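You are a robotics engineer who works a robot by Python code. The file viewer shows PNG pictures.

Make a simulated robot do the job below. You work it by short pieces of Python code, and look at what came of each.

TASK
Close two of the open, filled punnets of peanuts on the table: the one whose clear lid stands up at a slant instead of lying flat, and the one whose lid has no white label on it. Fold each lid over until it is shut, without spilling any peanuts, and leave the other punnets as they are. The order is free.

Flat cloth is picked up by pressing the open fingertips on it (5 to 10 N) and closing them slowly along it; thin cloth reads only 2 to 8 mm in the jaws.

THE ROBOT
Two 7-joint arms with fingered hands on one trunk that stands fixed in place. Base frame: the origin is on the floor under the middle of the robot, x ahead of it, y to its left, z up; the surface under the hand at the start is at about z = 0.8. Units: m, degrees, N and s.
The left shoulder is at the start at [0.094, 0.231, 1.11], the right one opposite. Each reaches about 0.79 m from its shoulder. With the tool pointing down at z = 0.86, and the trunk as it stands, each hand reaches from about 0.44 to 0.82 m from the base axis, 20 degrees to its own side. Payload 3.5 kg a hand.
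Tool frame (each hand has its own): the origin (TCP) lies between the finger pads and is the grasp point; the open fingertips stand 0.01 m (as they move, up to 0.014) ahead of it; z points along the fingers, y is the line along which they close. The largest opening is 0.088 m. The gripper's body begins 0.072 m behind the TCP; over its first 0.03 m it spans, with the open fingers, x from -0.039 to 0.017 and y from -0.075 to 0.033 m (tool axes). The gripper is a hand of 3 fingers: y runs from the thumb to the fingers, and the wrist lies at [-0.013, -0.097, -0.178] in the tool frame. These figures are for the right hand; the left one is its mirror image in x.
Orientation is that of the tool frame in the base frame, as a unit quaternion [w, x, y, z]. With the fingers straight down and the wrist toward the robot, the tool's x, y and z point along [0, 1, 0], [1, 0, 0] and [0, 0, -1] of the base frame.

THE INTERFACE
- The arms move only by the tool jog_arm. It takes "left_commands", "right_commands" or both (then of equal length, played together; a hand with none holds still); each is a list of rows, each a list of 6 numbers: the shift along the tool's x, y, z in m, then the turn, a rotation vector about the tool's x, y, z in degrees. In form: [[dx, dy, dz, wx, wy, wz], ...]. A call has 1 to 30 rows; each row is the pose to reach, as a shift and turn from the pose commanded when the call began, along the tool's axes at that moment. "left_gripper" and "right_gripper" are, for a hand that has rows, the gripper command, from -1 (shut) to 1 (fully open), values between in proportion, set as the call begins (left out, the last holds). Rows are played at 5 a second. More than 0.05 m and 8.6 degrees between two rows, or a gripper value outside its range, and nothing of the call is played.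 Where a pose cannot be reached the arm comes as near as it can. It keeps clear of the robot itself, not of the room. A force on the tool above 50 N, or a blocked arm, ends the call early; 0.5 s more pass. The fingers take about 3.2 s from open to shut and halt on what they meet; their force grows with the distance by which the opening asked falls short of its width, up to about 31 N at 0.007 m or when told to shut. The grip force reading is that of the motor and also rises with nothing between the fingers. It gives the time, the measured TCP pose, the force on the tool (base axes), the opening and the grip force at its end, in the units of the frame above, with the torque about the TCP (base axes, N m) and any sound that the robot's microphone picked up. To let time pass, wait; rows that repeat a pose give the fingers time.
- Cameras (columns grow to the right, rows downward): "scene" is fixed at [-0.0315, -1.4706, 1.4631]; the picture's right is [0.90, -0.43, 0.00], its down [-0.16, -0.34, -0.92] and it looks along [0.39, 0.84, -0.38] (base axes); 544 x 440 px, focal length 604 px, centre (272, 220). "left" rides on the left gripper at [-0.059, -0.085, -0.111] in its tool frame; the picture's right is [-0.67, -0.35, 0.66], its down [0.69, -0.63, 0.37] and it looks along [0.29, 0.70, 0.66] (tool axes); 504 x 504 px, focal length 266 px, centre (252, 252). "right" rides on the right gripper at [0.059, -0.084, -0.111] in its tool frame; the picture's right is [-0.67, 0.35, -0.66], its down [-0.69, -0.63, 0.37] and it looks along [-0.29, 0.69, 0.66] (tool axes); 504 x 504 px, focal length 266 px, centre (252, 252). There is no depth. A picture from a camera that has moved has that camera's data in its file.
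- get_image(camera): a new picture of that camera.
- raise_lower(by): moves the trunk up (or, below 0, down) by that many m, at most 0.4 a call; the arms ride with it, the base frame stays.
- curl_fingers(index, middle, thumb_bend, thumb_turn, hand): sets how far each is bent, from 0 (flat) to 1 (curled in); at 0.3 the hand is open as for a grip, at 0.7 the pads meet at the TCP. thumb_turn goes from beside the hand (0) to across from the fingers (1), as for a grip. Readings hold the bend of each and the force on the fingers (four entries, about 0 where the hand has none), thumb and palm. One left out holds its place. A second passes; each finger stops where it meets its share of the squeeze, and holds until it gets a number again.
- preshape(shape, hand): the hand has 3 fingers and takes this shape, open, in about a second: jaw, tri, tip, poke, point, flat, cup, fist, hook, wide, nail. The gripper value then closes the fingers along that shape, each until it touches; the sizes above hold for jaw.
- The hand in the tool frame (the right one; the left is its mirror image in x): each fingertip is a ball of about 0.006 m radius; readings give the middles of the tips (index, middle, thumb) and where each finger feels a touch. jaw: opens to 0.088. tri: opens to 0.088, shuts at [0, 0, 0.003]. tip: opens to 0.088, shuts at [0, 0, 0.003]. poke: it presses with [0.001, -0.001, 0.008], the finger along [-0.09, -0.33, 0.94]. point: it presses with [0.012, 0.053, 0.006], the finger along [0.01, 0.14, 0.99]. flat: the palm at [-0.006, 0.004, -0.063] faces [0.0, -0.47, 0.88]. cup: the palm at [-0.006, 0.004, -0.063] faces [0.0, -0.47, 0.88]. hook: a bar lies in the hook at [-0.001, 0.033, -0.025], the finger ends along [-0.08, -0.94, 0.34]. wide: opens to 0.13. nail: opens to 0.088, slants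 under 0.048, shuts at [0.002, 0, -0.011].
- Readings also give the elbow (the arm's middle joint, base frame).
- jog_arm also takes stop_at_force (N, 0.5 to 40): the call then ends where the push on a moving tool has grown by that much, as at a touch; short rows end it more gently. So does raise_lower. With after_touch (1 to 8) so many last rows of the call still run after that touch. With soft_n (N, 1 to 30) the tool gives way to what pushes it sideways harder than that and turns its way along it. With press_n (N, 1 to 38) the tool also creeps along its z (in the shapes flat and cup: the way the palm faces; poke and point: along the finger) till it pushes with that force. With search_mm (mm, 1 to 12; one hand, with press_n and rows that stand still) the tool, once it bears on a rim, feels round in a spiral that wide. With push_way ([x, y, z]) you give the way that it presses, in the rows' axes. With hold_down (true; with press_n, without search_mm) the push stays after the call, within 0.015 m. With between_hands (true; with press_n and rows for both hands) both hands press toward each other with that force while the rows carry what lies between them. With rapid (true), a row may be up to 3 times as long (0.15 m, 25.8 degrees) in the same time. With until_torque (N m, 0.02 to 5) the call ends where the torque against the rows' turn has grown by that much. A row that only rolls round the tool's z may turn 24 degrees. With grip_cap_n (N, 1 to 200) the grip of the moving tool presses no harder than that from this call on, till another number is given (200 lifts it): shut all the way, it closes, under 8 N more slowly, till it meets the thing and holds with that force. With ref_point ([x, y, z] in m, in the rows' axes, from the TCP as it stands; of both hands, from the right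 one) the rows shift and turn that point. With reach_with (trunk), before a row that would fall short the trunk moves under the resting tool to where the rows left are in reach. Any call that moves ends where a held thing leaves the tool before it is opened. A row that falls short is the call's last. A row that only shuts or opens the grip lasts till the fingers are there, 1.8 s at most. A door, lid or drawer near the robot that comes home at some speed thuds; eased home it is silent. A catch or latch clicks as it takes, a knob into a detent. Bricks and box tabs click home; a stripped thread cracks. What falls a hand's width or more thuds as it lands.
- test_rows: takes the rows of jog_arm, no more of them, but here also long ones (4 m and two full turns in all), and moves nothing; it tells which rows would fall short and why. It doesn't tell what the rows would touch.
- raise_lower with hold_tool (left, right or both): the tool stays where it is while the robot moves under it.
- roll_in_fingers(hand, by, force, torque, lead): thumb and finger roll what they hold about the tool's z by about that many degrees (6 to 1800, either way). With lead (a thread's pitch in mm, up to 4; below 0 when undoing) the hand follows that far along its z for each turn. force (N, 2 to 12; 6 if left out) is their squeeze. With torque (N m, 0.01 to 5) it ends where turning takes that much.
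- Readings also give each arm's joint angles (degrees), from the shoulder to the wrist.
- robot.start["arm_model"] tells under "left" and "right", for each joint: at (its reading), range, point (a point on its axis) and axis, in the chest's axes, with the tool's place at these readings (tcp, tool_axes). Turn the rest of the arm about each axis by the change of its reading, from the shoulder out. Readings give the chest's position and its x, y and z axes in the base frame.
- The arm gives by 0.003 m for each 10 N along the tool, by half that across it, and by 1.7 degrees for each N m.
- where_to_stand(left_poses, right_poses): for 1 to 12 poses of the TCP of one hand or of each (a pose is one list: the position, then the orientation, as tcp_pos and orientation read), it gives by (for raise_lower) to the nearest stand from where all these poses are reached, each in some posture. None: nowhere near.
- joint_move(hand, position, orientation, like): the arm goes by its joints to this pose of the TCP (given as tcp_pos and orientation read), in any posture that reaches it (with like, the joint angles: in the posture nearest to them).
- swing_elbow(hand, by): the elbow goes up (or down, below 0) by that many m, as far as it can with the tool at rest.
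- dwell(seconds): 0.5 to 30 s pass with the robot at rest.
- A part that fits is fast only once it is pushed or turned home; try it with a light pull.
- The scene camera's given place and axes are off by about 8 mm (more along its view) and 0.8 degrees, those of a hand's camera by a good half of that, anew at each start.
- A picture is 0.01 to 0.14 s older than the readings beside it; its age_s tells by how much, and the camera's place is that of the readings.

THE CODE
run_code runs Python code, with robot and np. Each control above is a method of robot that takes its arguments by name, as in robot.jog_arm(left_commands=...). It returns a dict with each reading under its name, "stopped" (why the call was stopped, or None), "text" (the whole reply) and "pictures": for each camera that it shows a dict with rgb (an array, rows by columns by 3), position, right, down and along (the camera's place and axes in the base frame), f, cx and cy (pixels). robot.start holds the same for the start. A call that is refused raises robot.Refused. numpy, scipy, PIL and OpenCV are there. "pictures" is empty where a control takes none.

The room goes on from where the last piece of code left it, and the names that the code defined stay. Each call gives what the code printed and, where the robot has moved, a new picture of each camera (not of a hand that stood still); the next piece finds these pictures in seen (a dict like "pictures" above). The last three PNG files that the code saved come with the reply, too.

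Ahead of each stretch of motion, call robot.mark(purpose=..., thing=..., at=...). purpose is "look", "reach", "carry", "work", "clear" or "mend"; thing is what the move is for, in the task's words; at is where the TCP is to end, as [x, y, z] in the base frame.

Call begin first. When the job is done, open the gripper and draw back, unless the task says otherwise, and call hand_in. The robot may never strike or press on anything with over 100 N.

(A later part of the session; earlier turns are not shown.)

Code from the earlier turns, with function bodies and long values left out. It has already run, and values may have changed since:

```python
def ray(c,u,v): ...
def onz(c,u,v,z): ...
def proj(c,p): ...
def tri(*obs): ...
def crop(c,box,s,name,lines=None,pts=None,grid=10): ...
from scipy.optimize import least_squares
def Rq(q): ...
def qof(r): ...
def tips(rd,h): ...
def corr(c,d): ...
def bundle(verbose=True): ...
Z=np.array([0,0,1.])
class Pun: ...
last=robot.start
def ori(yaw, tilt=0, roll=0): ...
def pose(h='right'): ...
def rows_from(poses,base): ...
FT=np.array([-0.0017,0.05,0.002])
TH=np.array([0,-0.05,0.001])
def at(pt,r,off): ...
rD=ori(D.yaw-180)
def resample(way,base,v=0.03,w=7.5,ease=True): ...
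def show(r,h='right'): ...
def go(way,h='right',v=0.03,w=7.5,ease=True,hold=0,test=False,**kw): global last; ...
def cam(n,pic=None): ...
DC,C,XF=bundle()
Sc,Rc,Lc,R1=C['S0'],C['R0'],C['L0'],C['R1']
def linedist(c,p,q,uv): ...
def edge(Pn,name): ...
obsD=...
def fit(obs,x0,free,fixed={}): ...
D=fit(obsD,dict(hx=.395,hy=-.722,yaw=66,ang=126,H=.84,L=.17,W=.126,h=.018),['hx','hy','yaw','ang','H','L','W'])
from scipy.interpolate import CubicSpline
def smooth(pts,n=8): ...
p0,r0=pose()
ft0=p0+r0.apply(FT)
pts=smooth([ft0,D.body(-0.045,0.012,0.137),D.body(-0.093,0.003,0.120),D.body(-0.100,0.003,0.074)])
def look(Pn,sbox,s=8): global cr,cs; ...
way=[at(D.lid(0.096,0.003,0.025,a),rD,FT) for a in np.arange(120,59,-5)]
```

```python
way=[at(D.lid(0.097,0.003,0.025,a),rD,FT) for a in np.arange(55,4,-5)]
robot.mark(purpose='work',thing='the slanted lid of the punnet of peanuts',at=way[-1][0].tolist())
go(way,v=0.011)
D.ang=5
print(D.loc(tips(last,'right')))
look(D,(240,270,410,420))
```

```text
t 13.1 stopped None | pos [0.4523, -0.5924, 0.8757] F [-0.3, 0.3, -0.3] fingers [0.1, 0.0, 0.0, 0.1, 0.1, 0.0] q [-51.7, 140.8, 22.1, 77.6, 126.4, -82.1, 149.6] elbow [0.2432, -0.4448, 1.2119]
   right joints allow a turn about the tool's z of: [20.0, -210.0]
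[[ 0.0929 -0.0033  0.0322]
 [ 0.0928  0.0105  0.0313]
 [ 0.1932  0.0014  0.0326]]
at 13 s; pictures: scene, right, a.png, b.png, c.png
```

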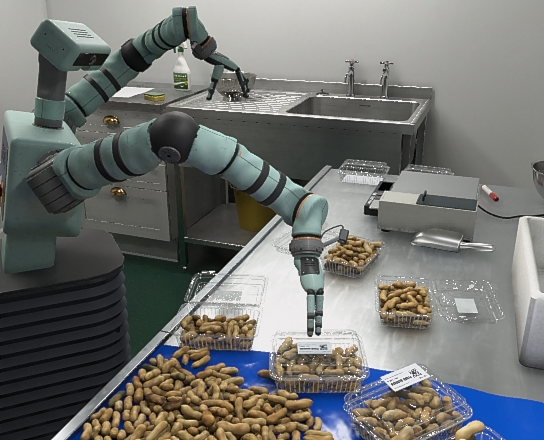

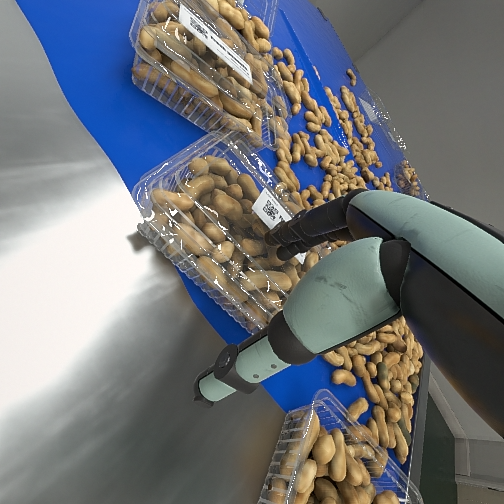

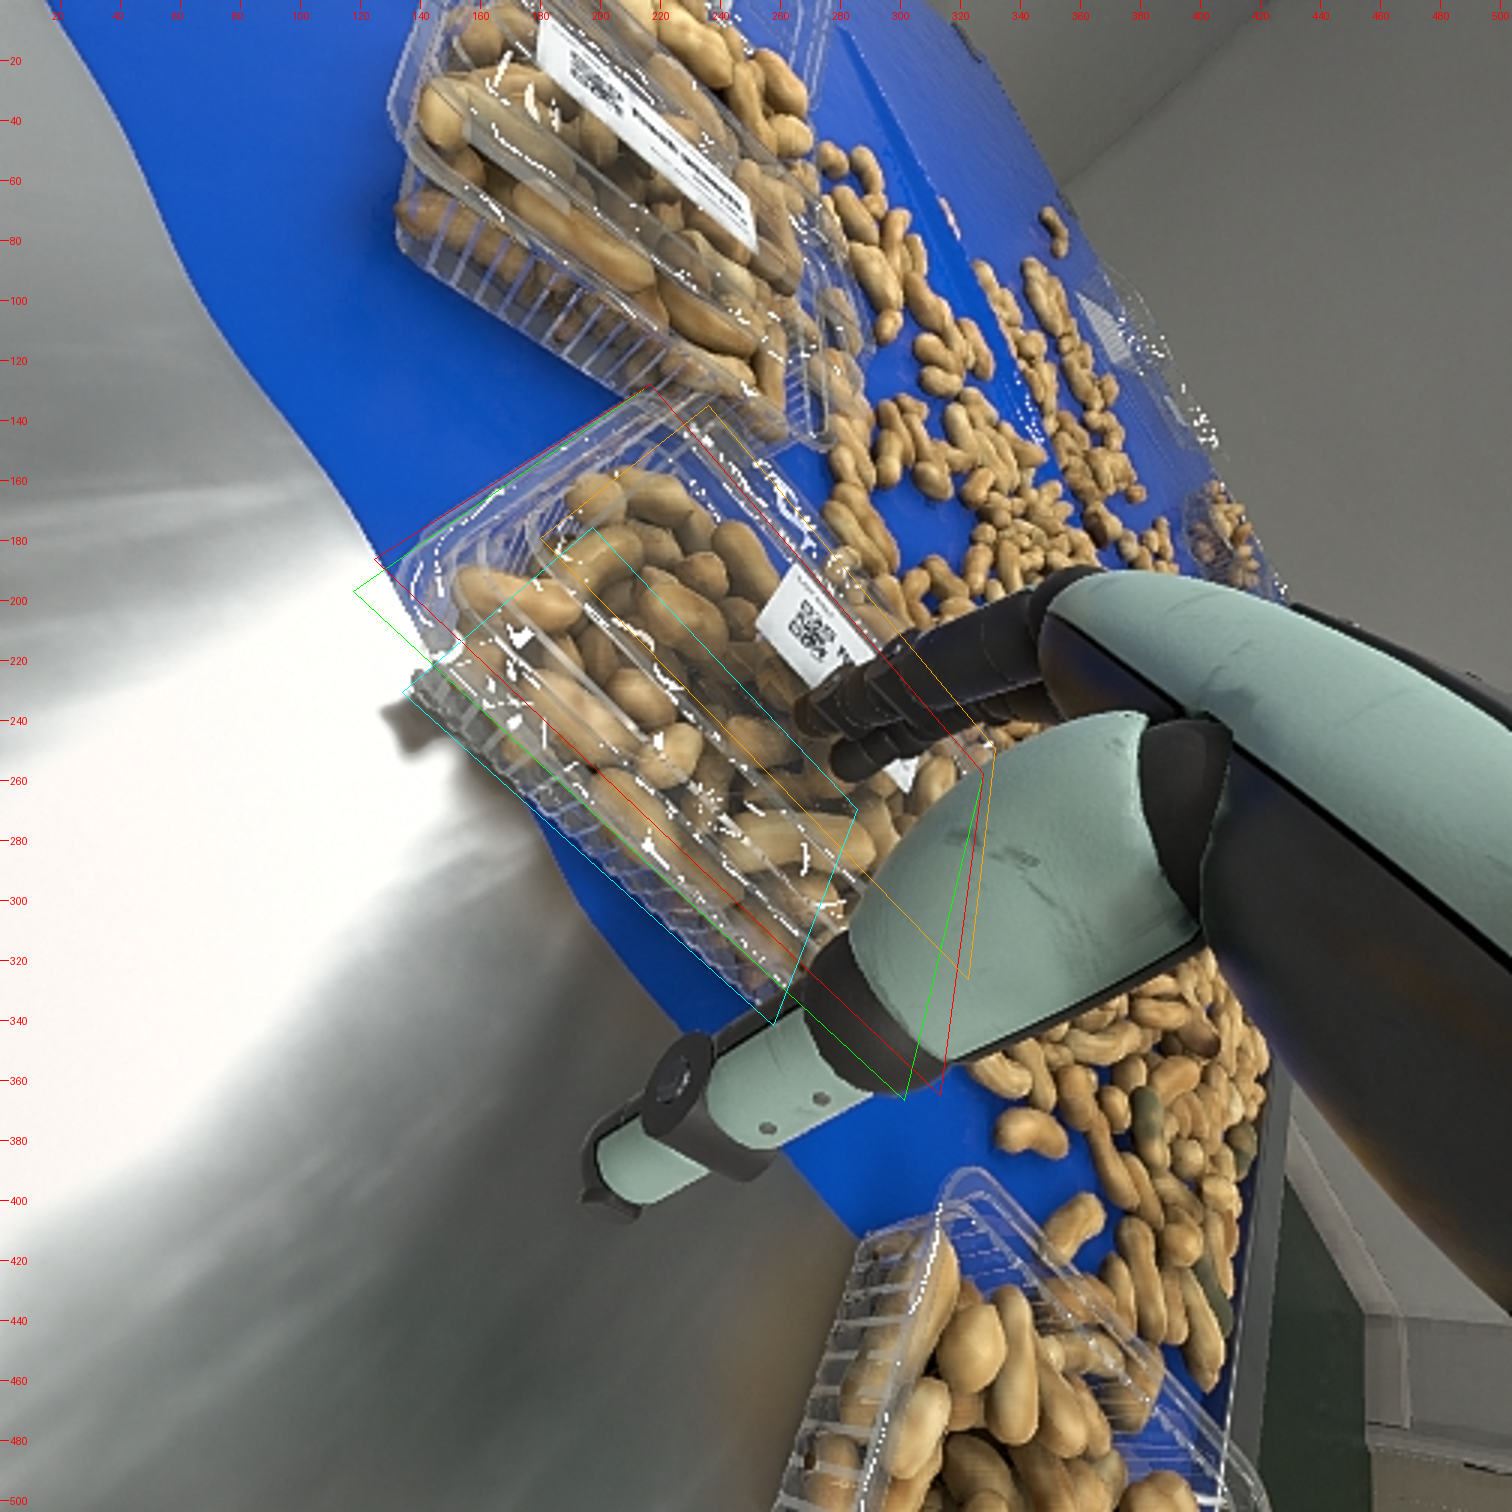

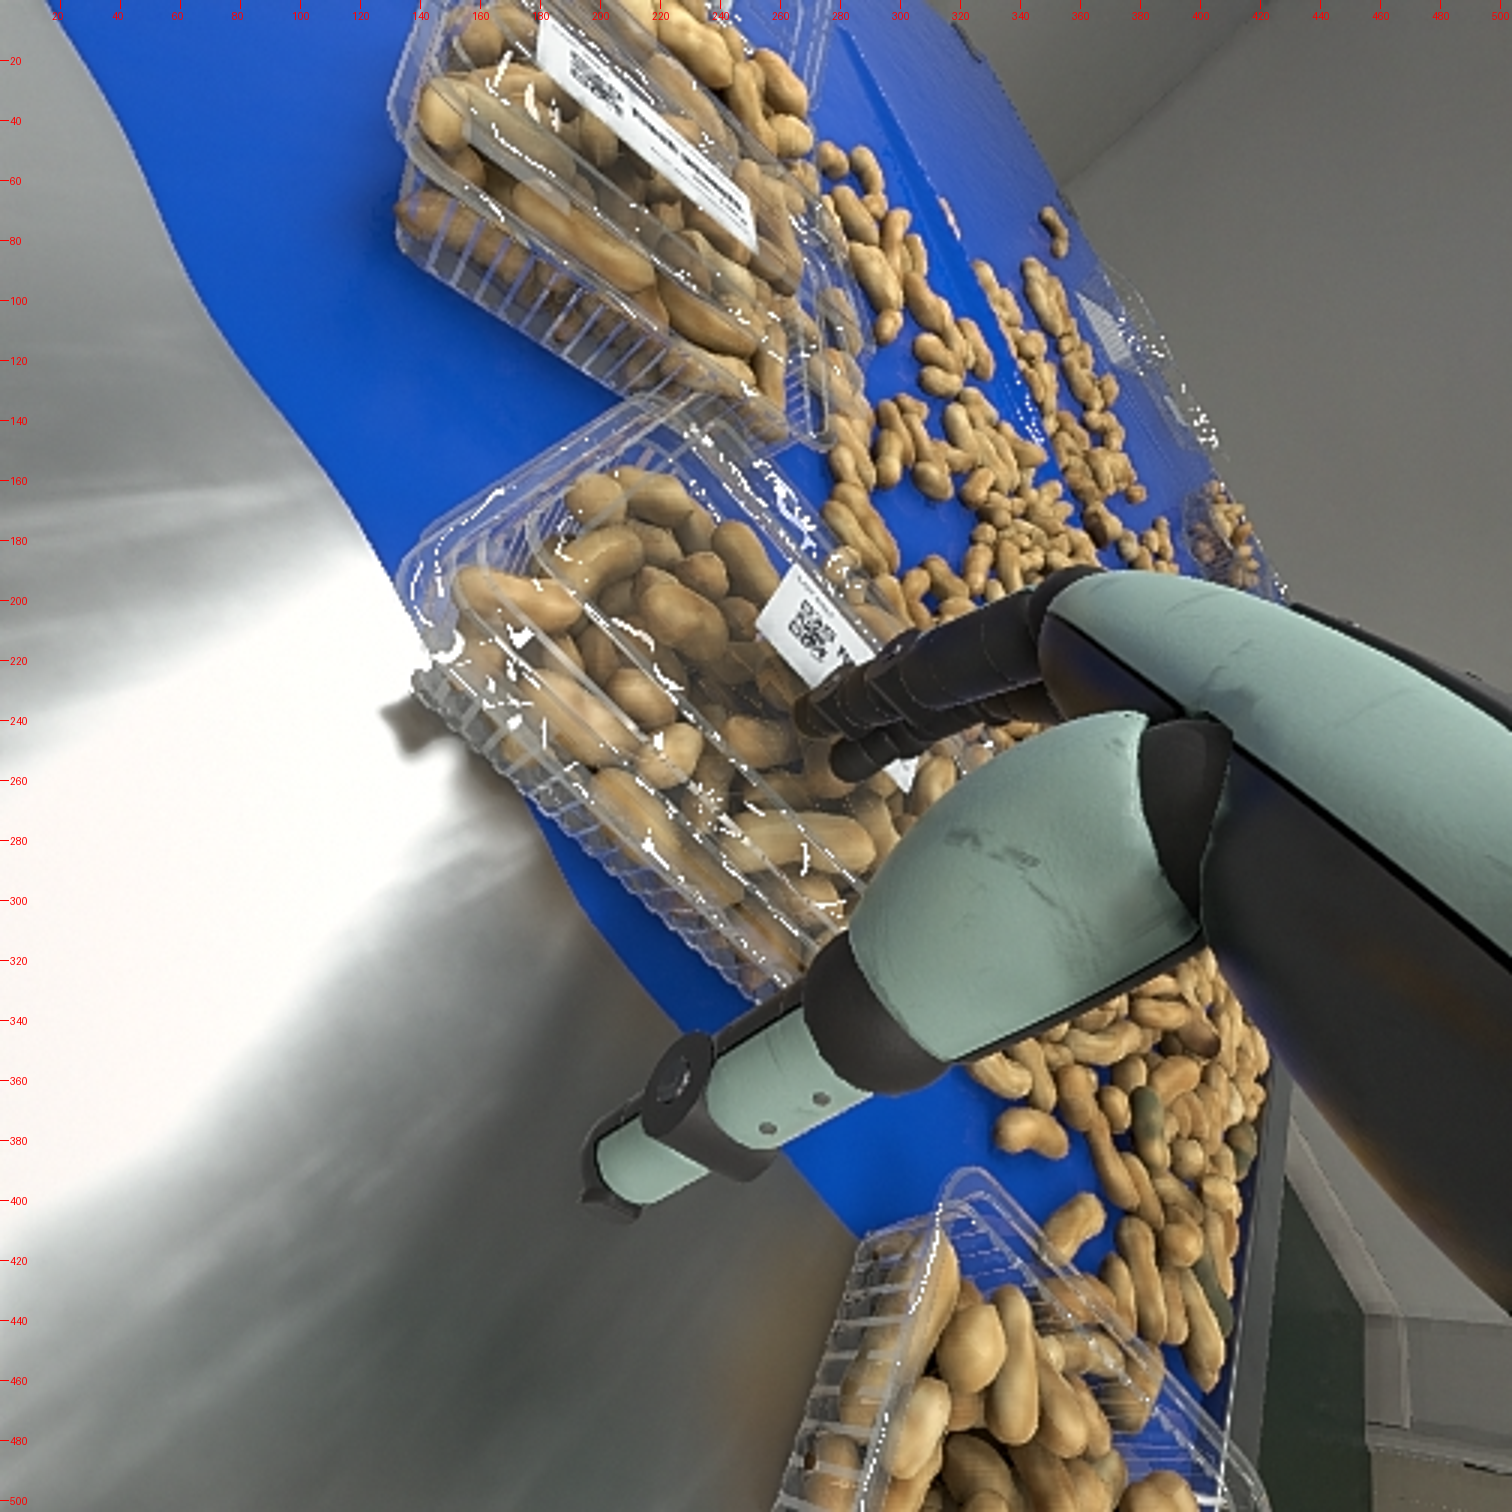

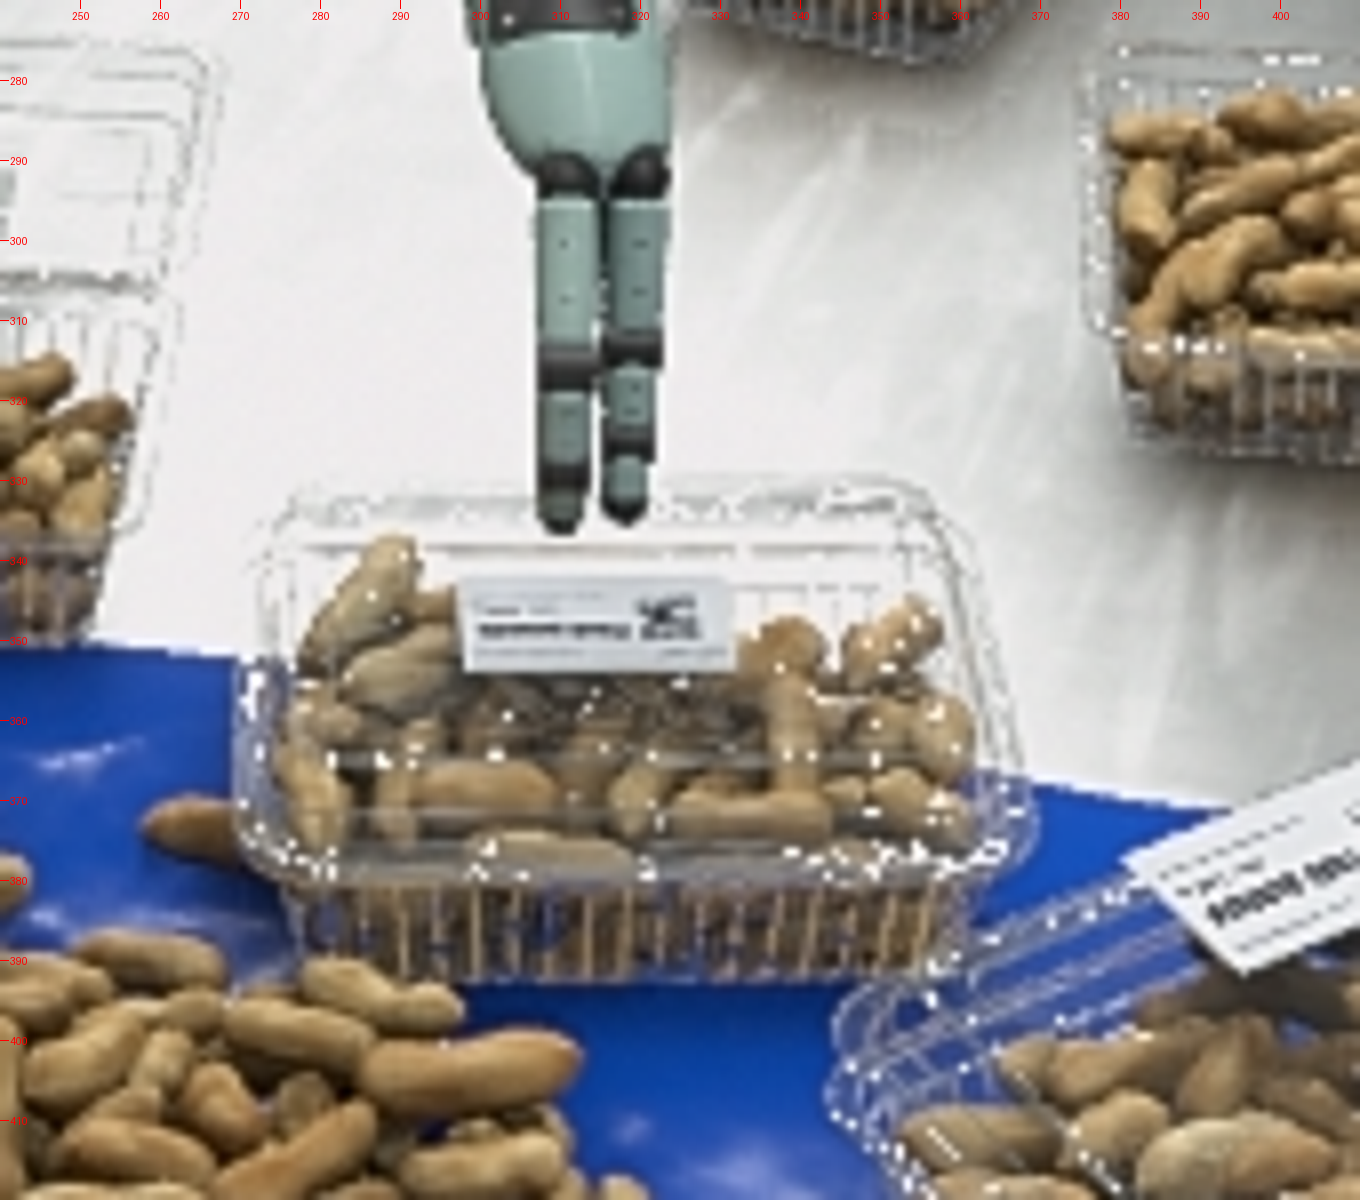

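```python
cs5,cr5=cs,cr
p,_=pose()
robot.mark(purpose='work',thing='the slanted lid of the punnet of peanuts',at=(p-0.009*Z).tolist())
last=robot.jog_arm(right_commands=[[0,-0.001,0,0,0,0]]*8,press_n=6);show(last)
print(D.loc(tips(last,'right')),last['right_bend'])
D.ang=0
look(D,(240,270,410,420))
```

```text
t 15.2 stopped None | pos [0.4541, -0.5918, 0.8697] F [1.1, -1.1, 3.0] fingers [0.0, 2.9, 0.0, 0.1, 0.0, 0.0] q [-53.1, 141.7, 22.3, 77.2, 126.3, -81.1, 149.7] elbow [0.246, -0.4465, 1.2105]
   right joints allow a turn about the tool's z of: [20.0, -100.0]
   heard: click
[[ 0.0941 -0.0047  0.0264]
 [ 0.0935  0.0092  0.0271]
 [ 0.1945  0.      0.0264]] [0.3, 0.3, 0.3, 0.97]
at 15 s; pictures: scene, right, a.png, b.png, c.png
```

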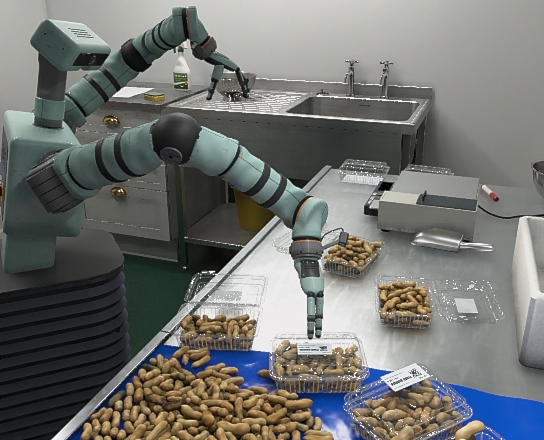

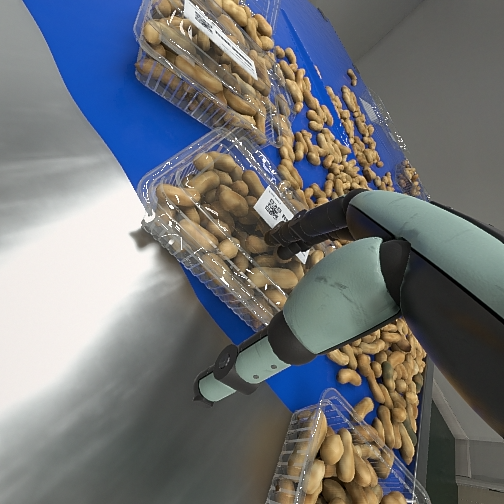

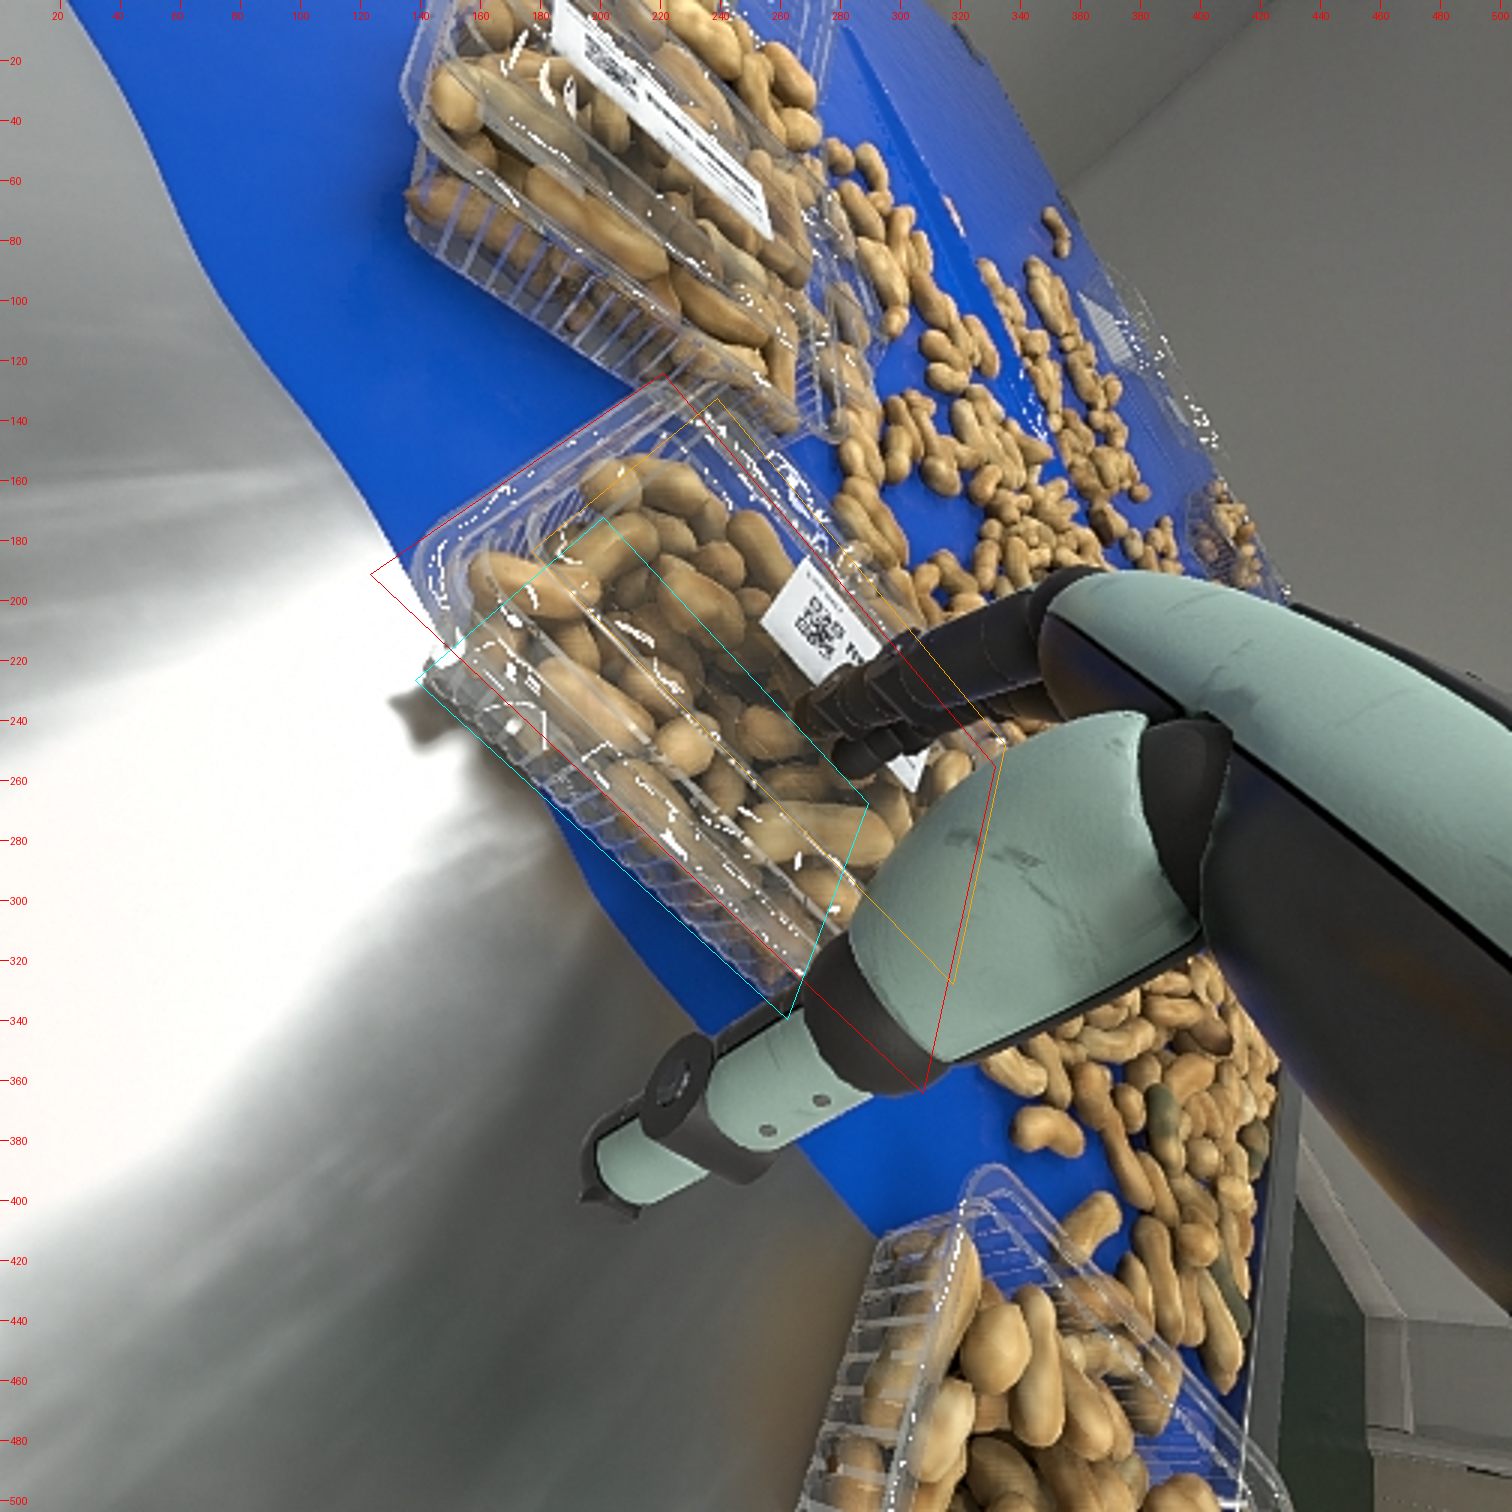

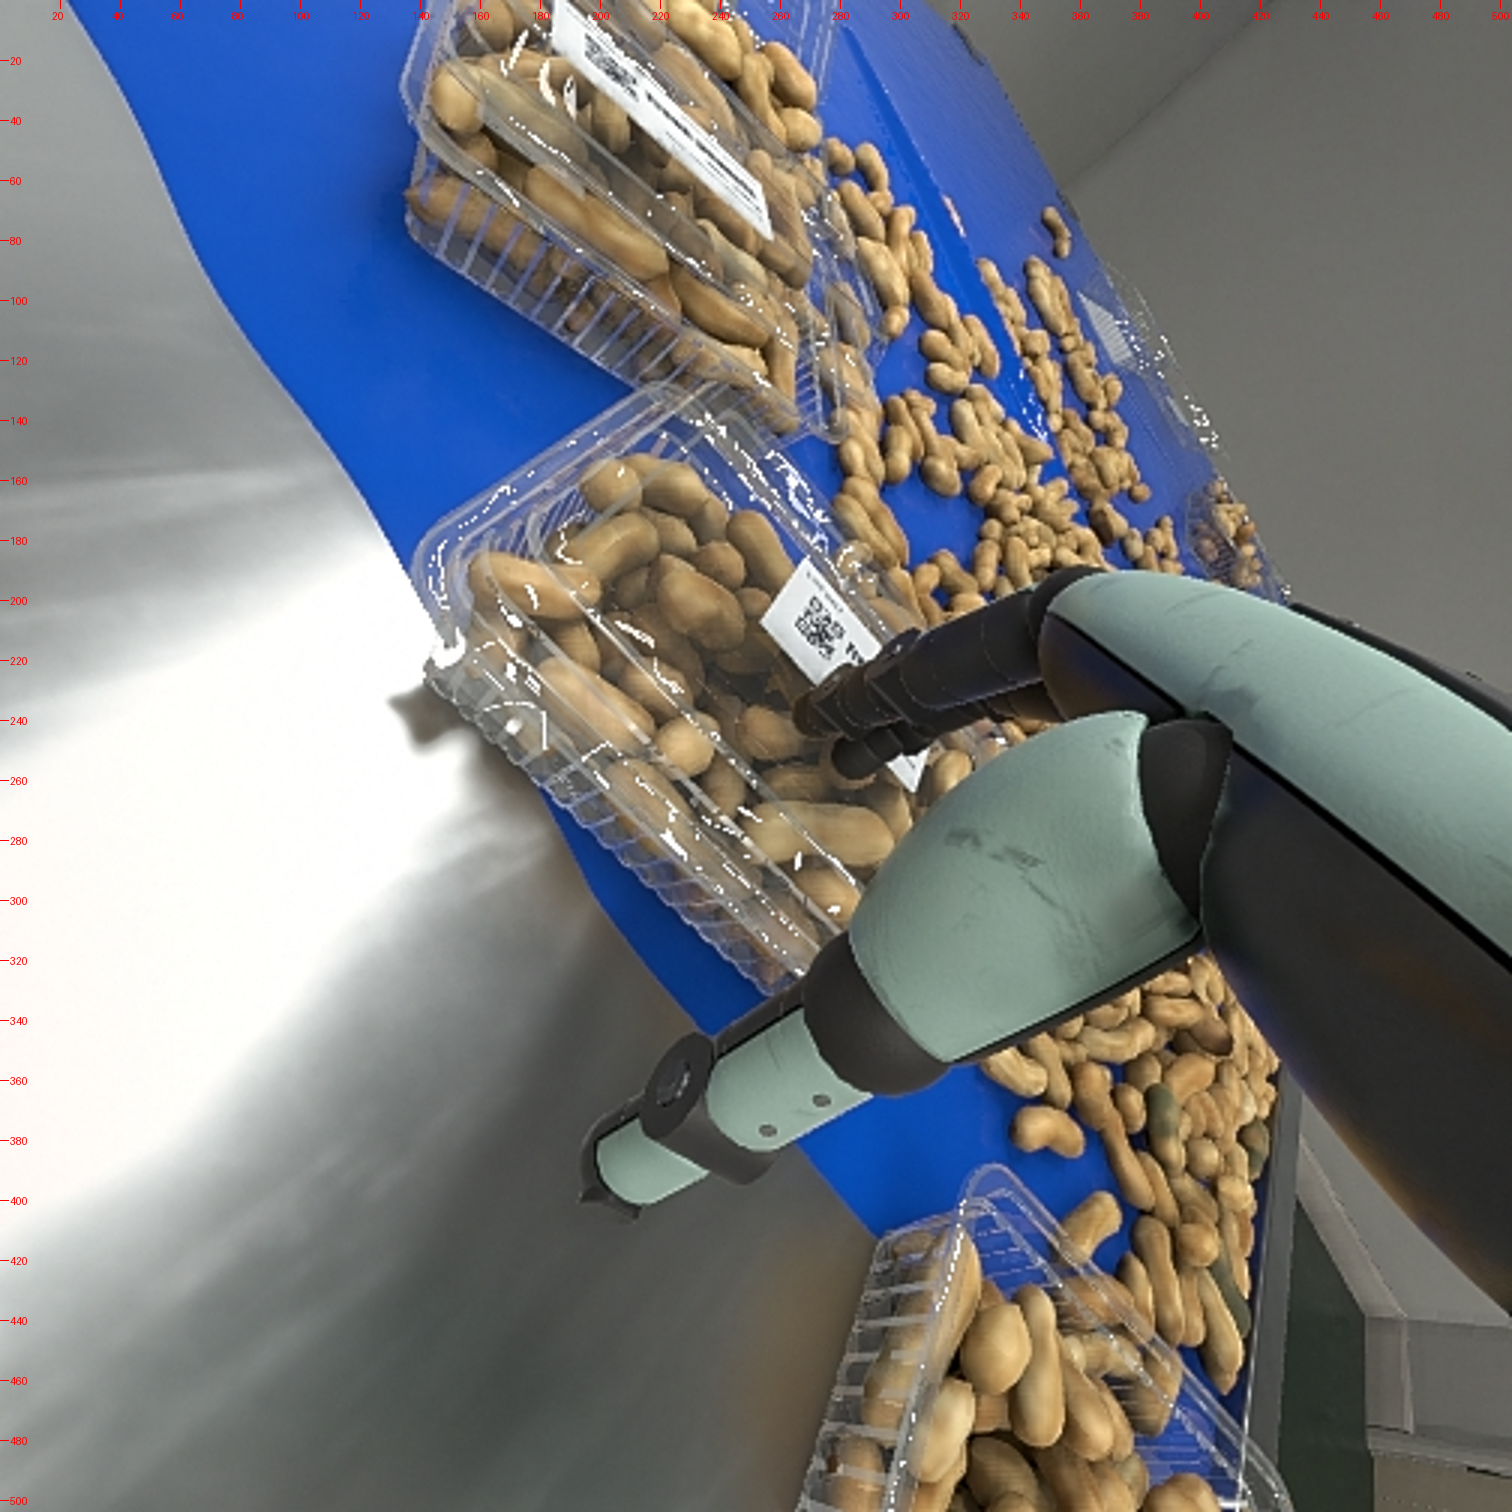

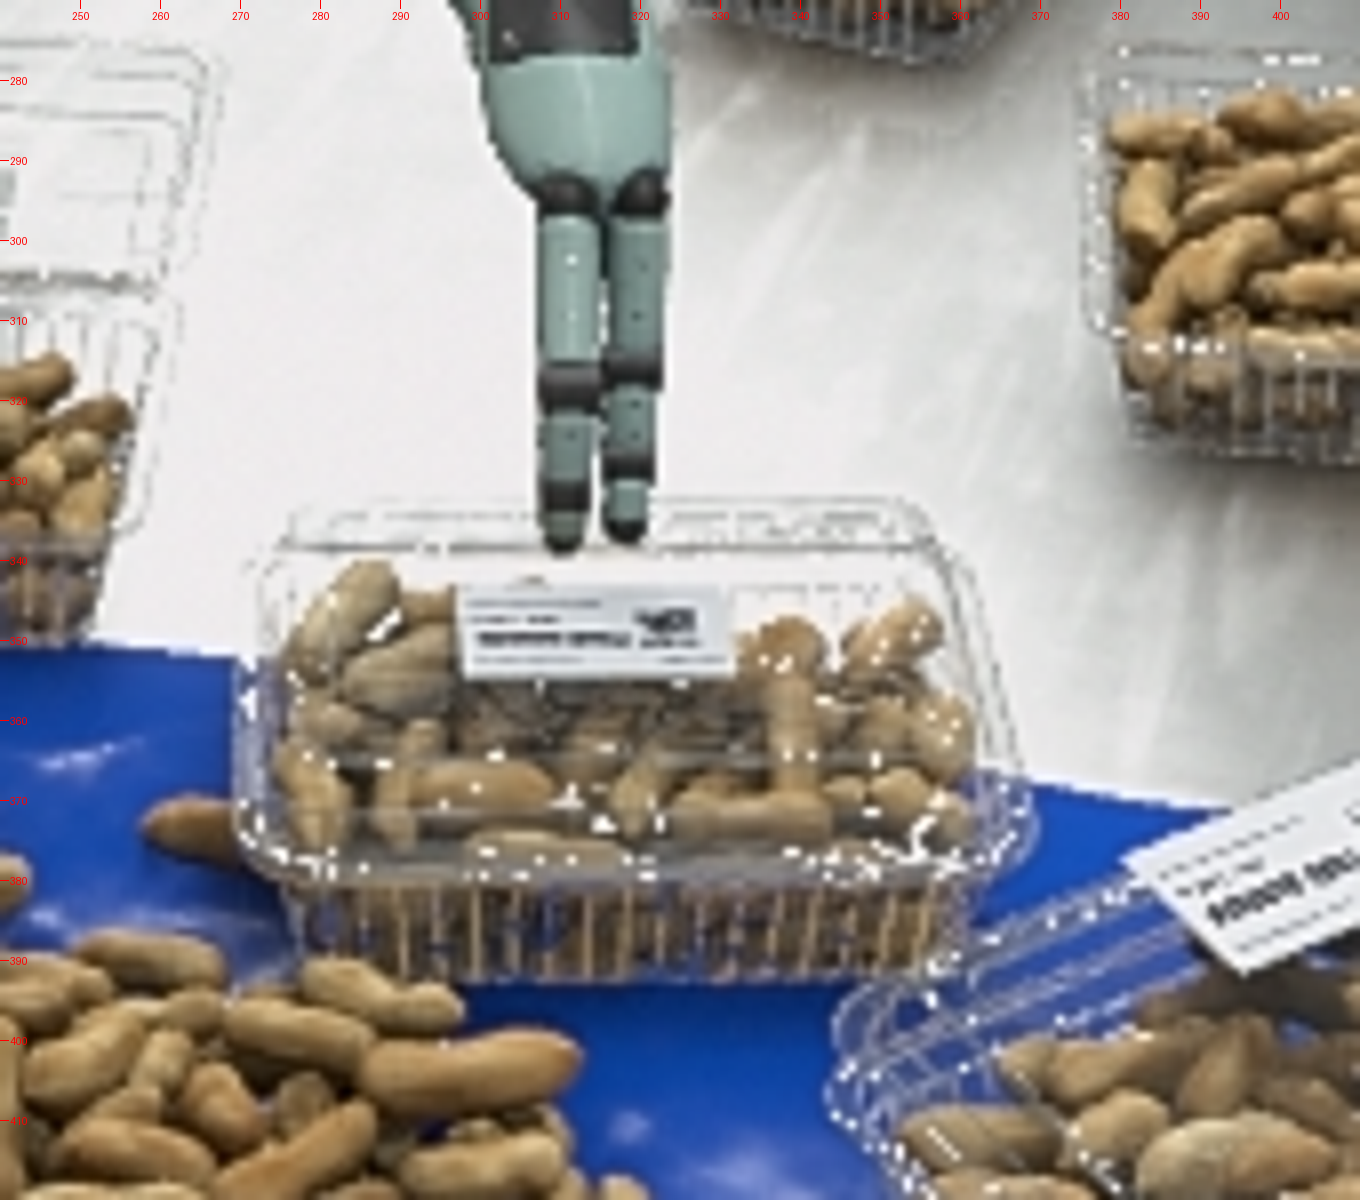

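```python
csD0=cs
print('table edge',onz(Sc,300,198,0.805),onz(Sc,150,350,0.805),onz(Lc,400,313,0.805))
obsA=[(Rc,'a+',(175,97.5)),(Rc,'a+',(200,112)),(Rc,'front',(212,140)),(Rc,'front',(213.3,168)),(Rc,'a-',(208,174.5)),(Rc,'hinge',(156,100)),(Rc,'hinge',(154,140)),
 (Rc,'la+',(105,51.5)),(Rc,'la+',(145,79)),(Rc,'la-',(100,126.5)),(Rc,'la-',(135,142.5)),(Rc,'lfront',(81,60)),(Rc,'lfront',(73,93)),
 (Lc,'front',(450,119.5)),(Lc,'front',(495,109.5)),(Lc,'a+',(403,152)),(Lc,'la+',(386,214)),(Lc,'lfront',(420,249)),(Lc,'lfront',(455,252)),(Lc,'hinge',(420,185)),(Lc,'hinge',(490,181.5)),
 (Sc,'lfront',(285,233.5)),(Sc,'hinge',(328,245)),(Sc,'front',(375,256)),(Sc,'a-',(345,264)),(Sc,'la+',(325,228.8))]
A=fit(obsA,dict(hx=.69,hy=-.237,yaw=-53.5,ang=180,H=.84,L=.172,W=.127,h=.018),['hx','hy','yaw','ang','H','L','W'])
print(A.loc(np.array([onz(Sc,300,198,0.805),onz(Sc,150,350,0.805),onz(Lc,400,313,0.805),onz(Lc,500,322,0.805)])))
crop(Rc,(60,20,230,190),7,'a.png',A.lines())
crop(Lc,(340,90,504,280),7,'b.png',A.lines())
crop(Sc,(260,210,400,290),10,'c.png',A.lines())
WR=np.array([-0.013,-0.097,-0.178]);CM=np.array([0.059,-0.084,-0.111]);TD=np.array([0,-0.26,0.966])
for yaw,tl,rl in ((-30,50,0),(-20,45,-15),(-10,40,-25),(-35,50,-5),(-25,48,-12)):
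    r=ori(yaw,tl,rl);p,_=at(A.body(-0.125,0,-0.024),r,TH)
    d=r.apply(TD)
    print(yaw,tl,rl,'thumb dir',np.array([d@A.f,d@A.a,d@Z]),'wrist',p+r.apply(WR),A.loc(p+r.apply(WR)),'cam',A.loc(p+r.apply(CM)),'fingers',A.loc(p+r.apply(FT)))
    p0,r0=pose()
    ps=[(p0+0.08*Z,r0),at(A.body(-0.16,0,0.08),r,TH),at(A.body(-0.15,0,-0.024),r,TH),(p,r)]
    print(robot.test_rows(right_commands=rows_from(ps,pose()))['text'].splitlines()[0])
```

```text
table edge [0.831  0.1936 0.805 ] [ 0.1691 -0.4615  0.805 ] [ 0.5847 -0.0302  0.805 ]
{'hx': 0.691, 'hy': -0.2359, 'yaw': -53.6022, 'ang': 176.3727, 'H': 0.8379, 'L': 0.1709, 'W': 0.1274} [ 0.1 -0.1  0.7  0.3 -0.5  0.2  0.1  0.7 -0.2 -0.6  0.2  0.2 -0.4 -0.
  0.3  0.1 -0.2  0.4  0.2 -1.7 -3.6  1.1 -0.2 -0.1 -0.1  0.1]
[[-0.2626  0.3675 -0.0329]
 [-0.1281 -0.5539 -0.0329]
 [-0.2287  0.0365 -0.0329]
 [-0.2081 -0.0853 -0.0329]]
-30 50 0 thumb dir [ 0.525   0.2294 -0.8201] wrist [ 0.4654 -0.0629  0.893 ] [-0.2731 -0.0789  0.0551] cam [-0.2473  0.011   0.0219] fingers [-0.0647  0.0245  0.052 ]
right hand would fall short: row 2, 3, 4 (row 2: joint 2, 7 at its end (1 is at the shoulder); short by 0.344 m and 66.0 degrees; another posture of the arm reaches the last pose; with reach_with the robot looks for a place from which the rows are in reach)
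-20 45 -15 thumb dir [ 0.54    0.0894 -0.8374] wrist [ 0.4706 -0.0697  0.9074] [-0.2645 -0.0788  0.0695] cam [-0.2504  0.0022  0.014 ] fingers [-0.0746  0.0532  0.0441]
right hand would fall short: row 2, 3, 4 (row 2: joint 2, 7 at its end (1 is at the shoulder); short by 0.306 m and 64.0 degrees; another posture of the arm reaches the last pose; with reach_with the robot looks for a place from which the rows are in reach)
-10 40 -25 thumb dir [ 0.5698  0.0133 -0.8221] wrist [ 0.4738 -0.0761  0.9163] [-0.2574 -0.08    0.0784] cam [-0.2515 -0.0093  0.009 ] fingers [-0.0865  0.0716  0.0343]
right hand would fall short: row 2, 3, 4 (row 2: joint 1, 2 at its end (1 is at the shoulder); short by 0.285 m and 65.0 degrees; another posture of the arm reaches the last pose; with reach_with the robot looks for a place from which the rows are in reach)
-35 50 -5 thumb dir [ 0.5657  0.115  -0.817 ] wrist [ 0.4763 -0.0442  0.8938] [-0.2817 -0.0591  0.0559] cam [-0.2471  0.0252  0.0166] fingers [-0.0649  0.0254  0.0518]
right hand would fall short: row 2, 3, 4 (row 2: joint 2, 7 at its end (1 is at the shoulder); short by 0.35 m and 65.0 degrees; another posture of the arm reaches the last pose; with reach_with the robot looks for a place from which the rows are in reach)
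-25 48 -12 thumb dir [ 0.5611  0.1071 -0.8213] wrist [ 0.4698 -0.0613  0.8996] [-0.2718 -0.0744  0.0617] cam [-0.2506  0.009   0.0123] fingers [-0.0721  0.0444  0.0484]
right hand would fall short: row 2, 3, 4 (row 2: joint 2, 7 at its end (1 is at the shoulder); short by 0.333 m and 68.0 degrees; another posture of the arm reaches the last pose; with reach_with the robot looks for a place from which the rows are in reach)
at 15 s; pictures: scene, a.png, b.png, c.png
```

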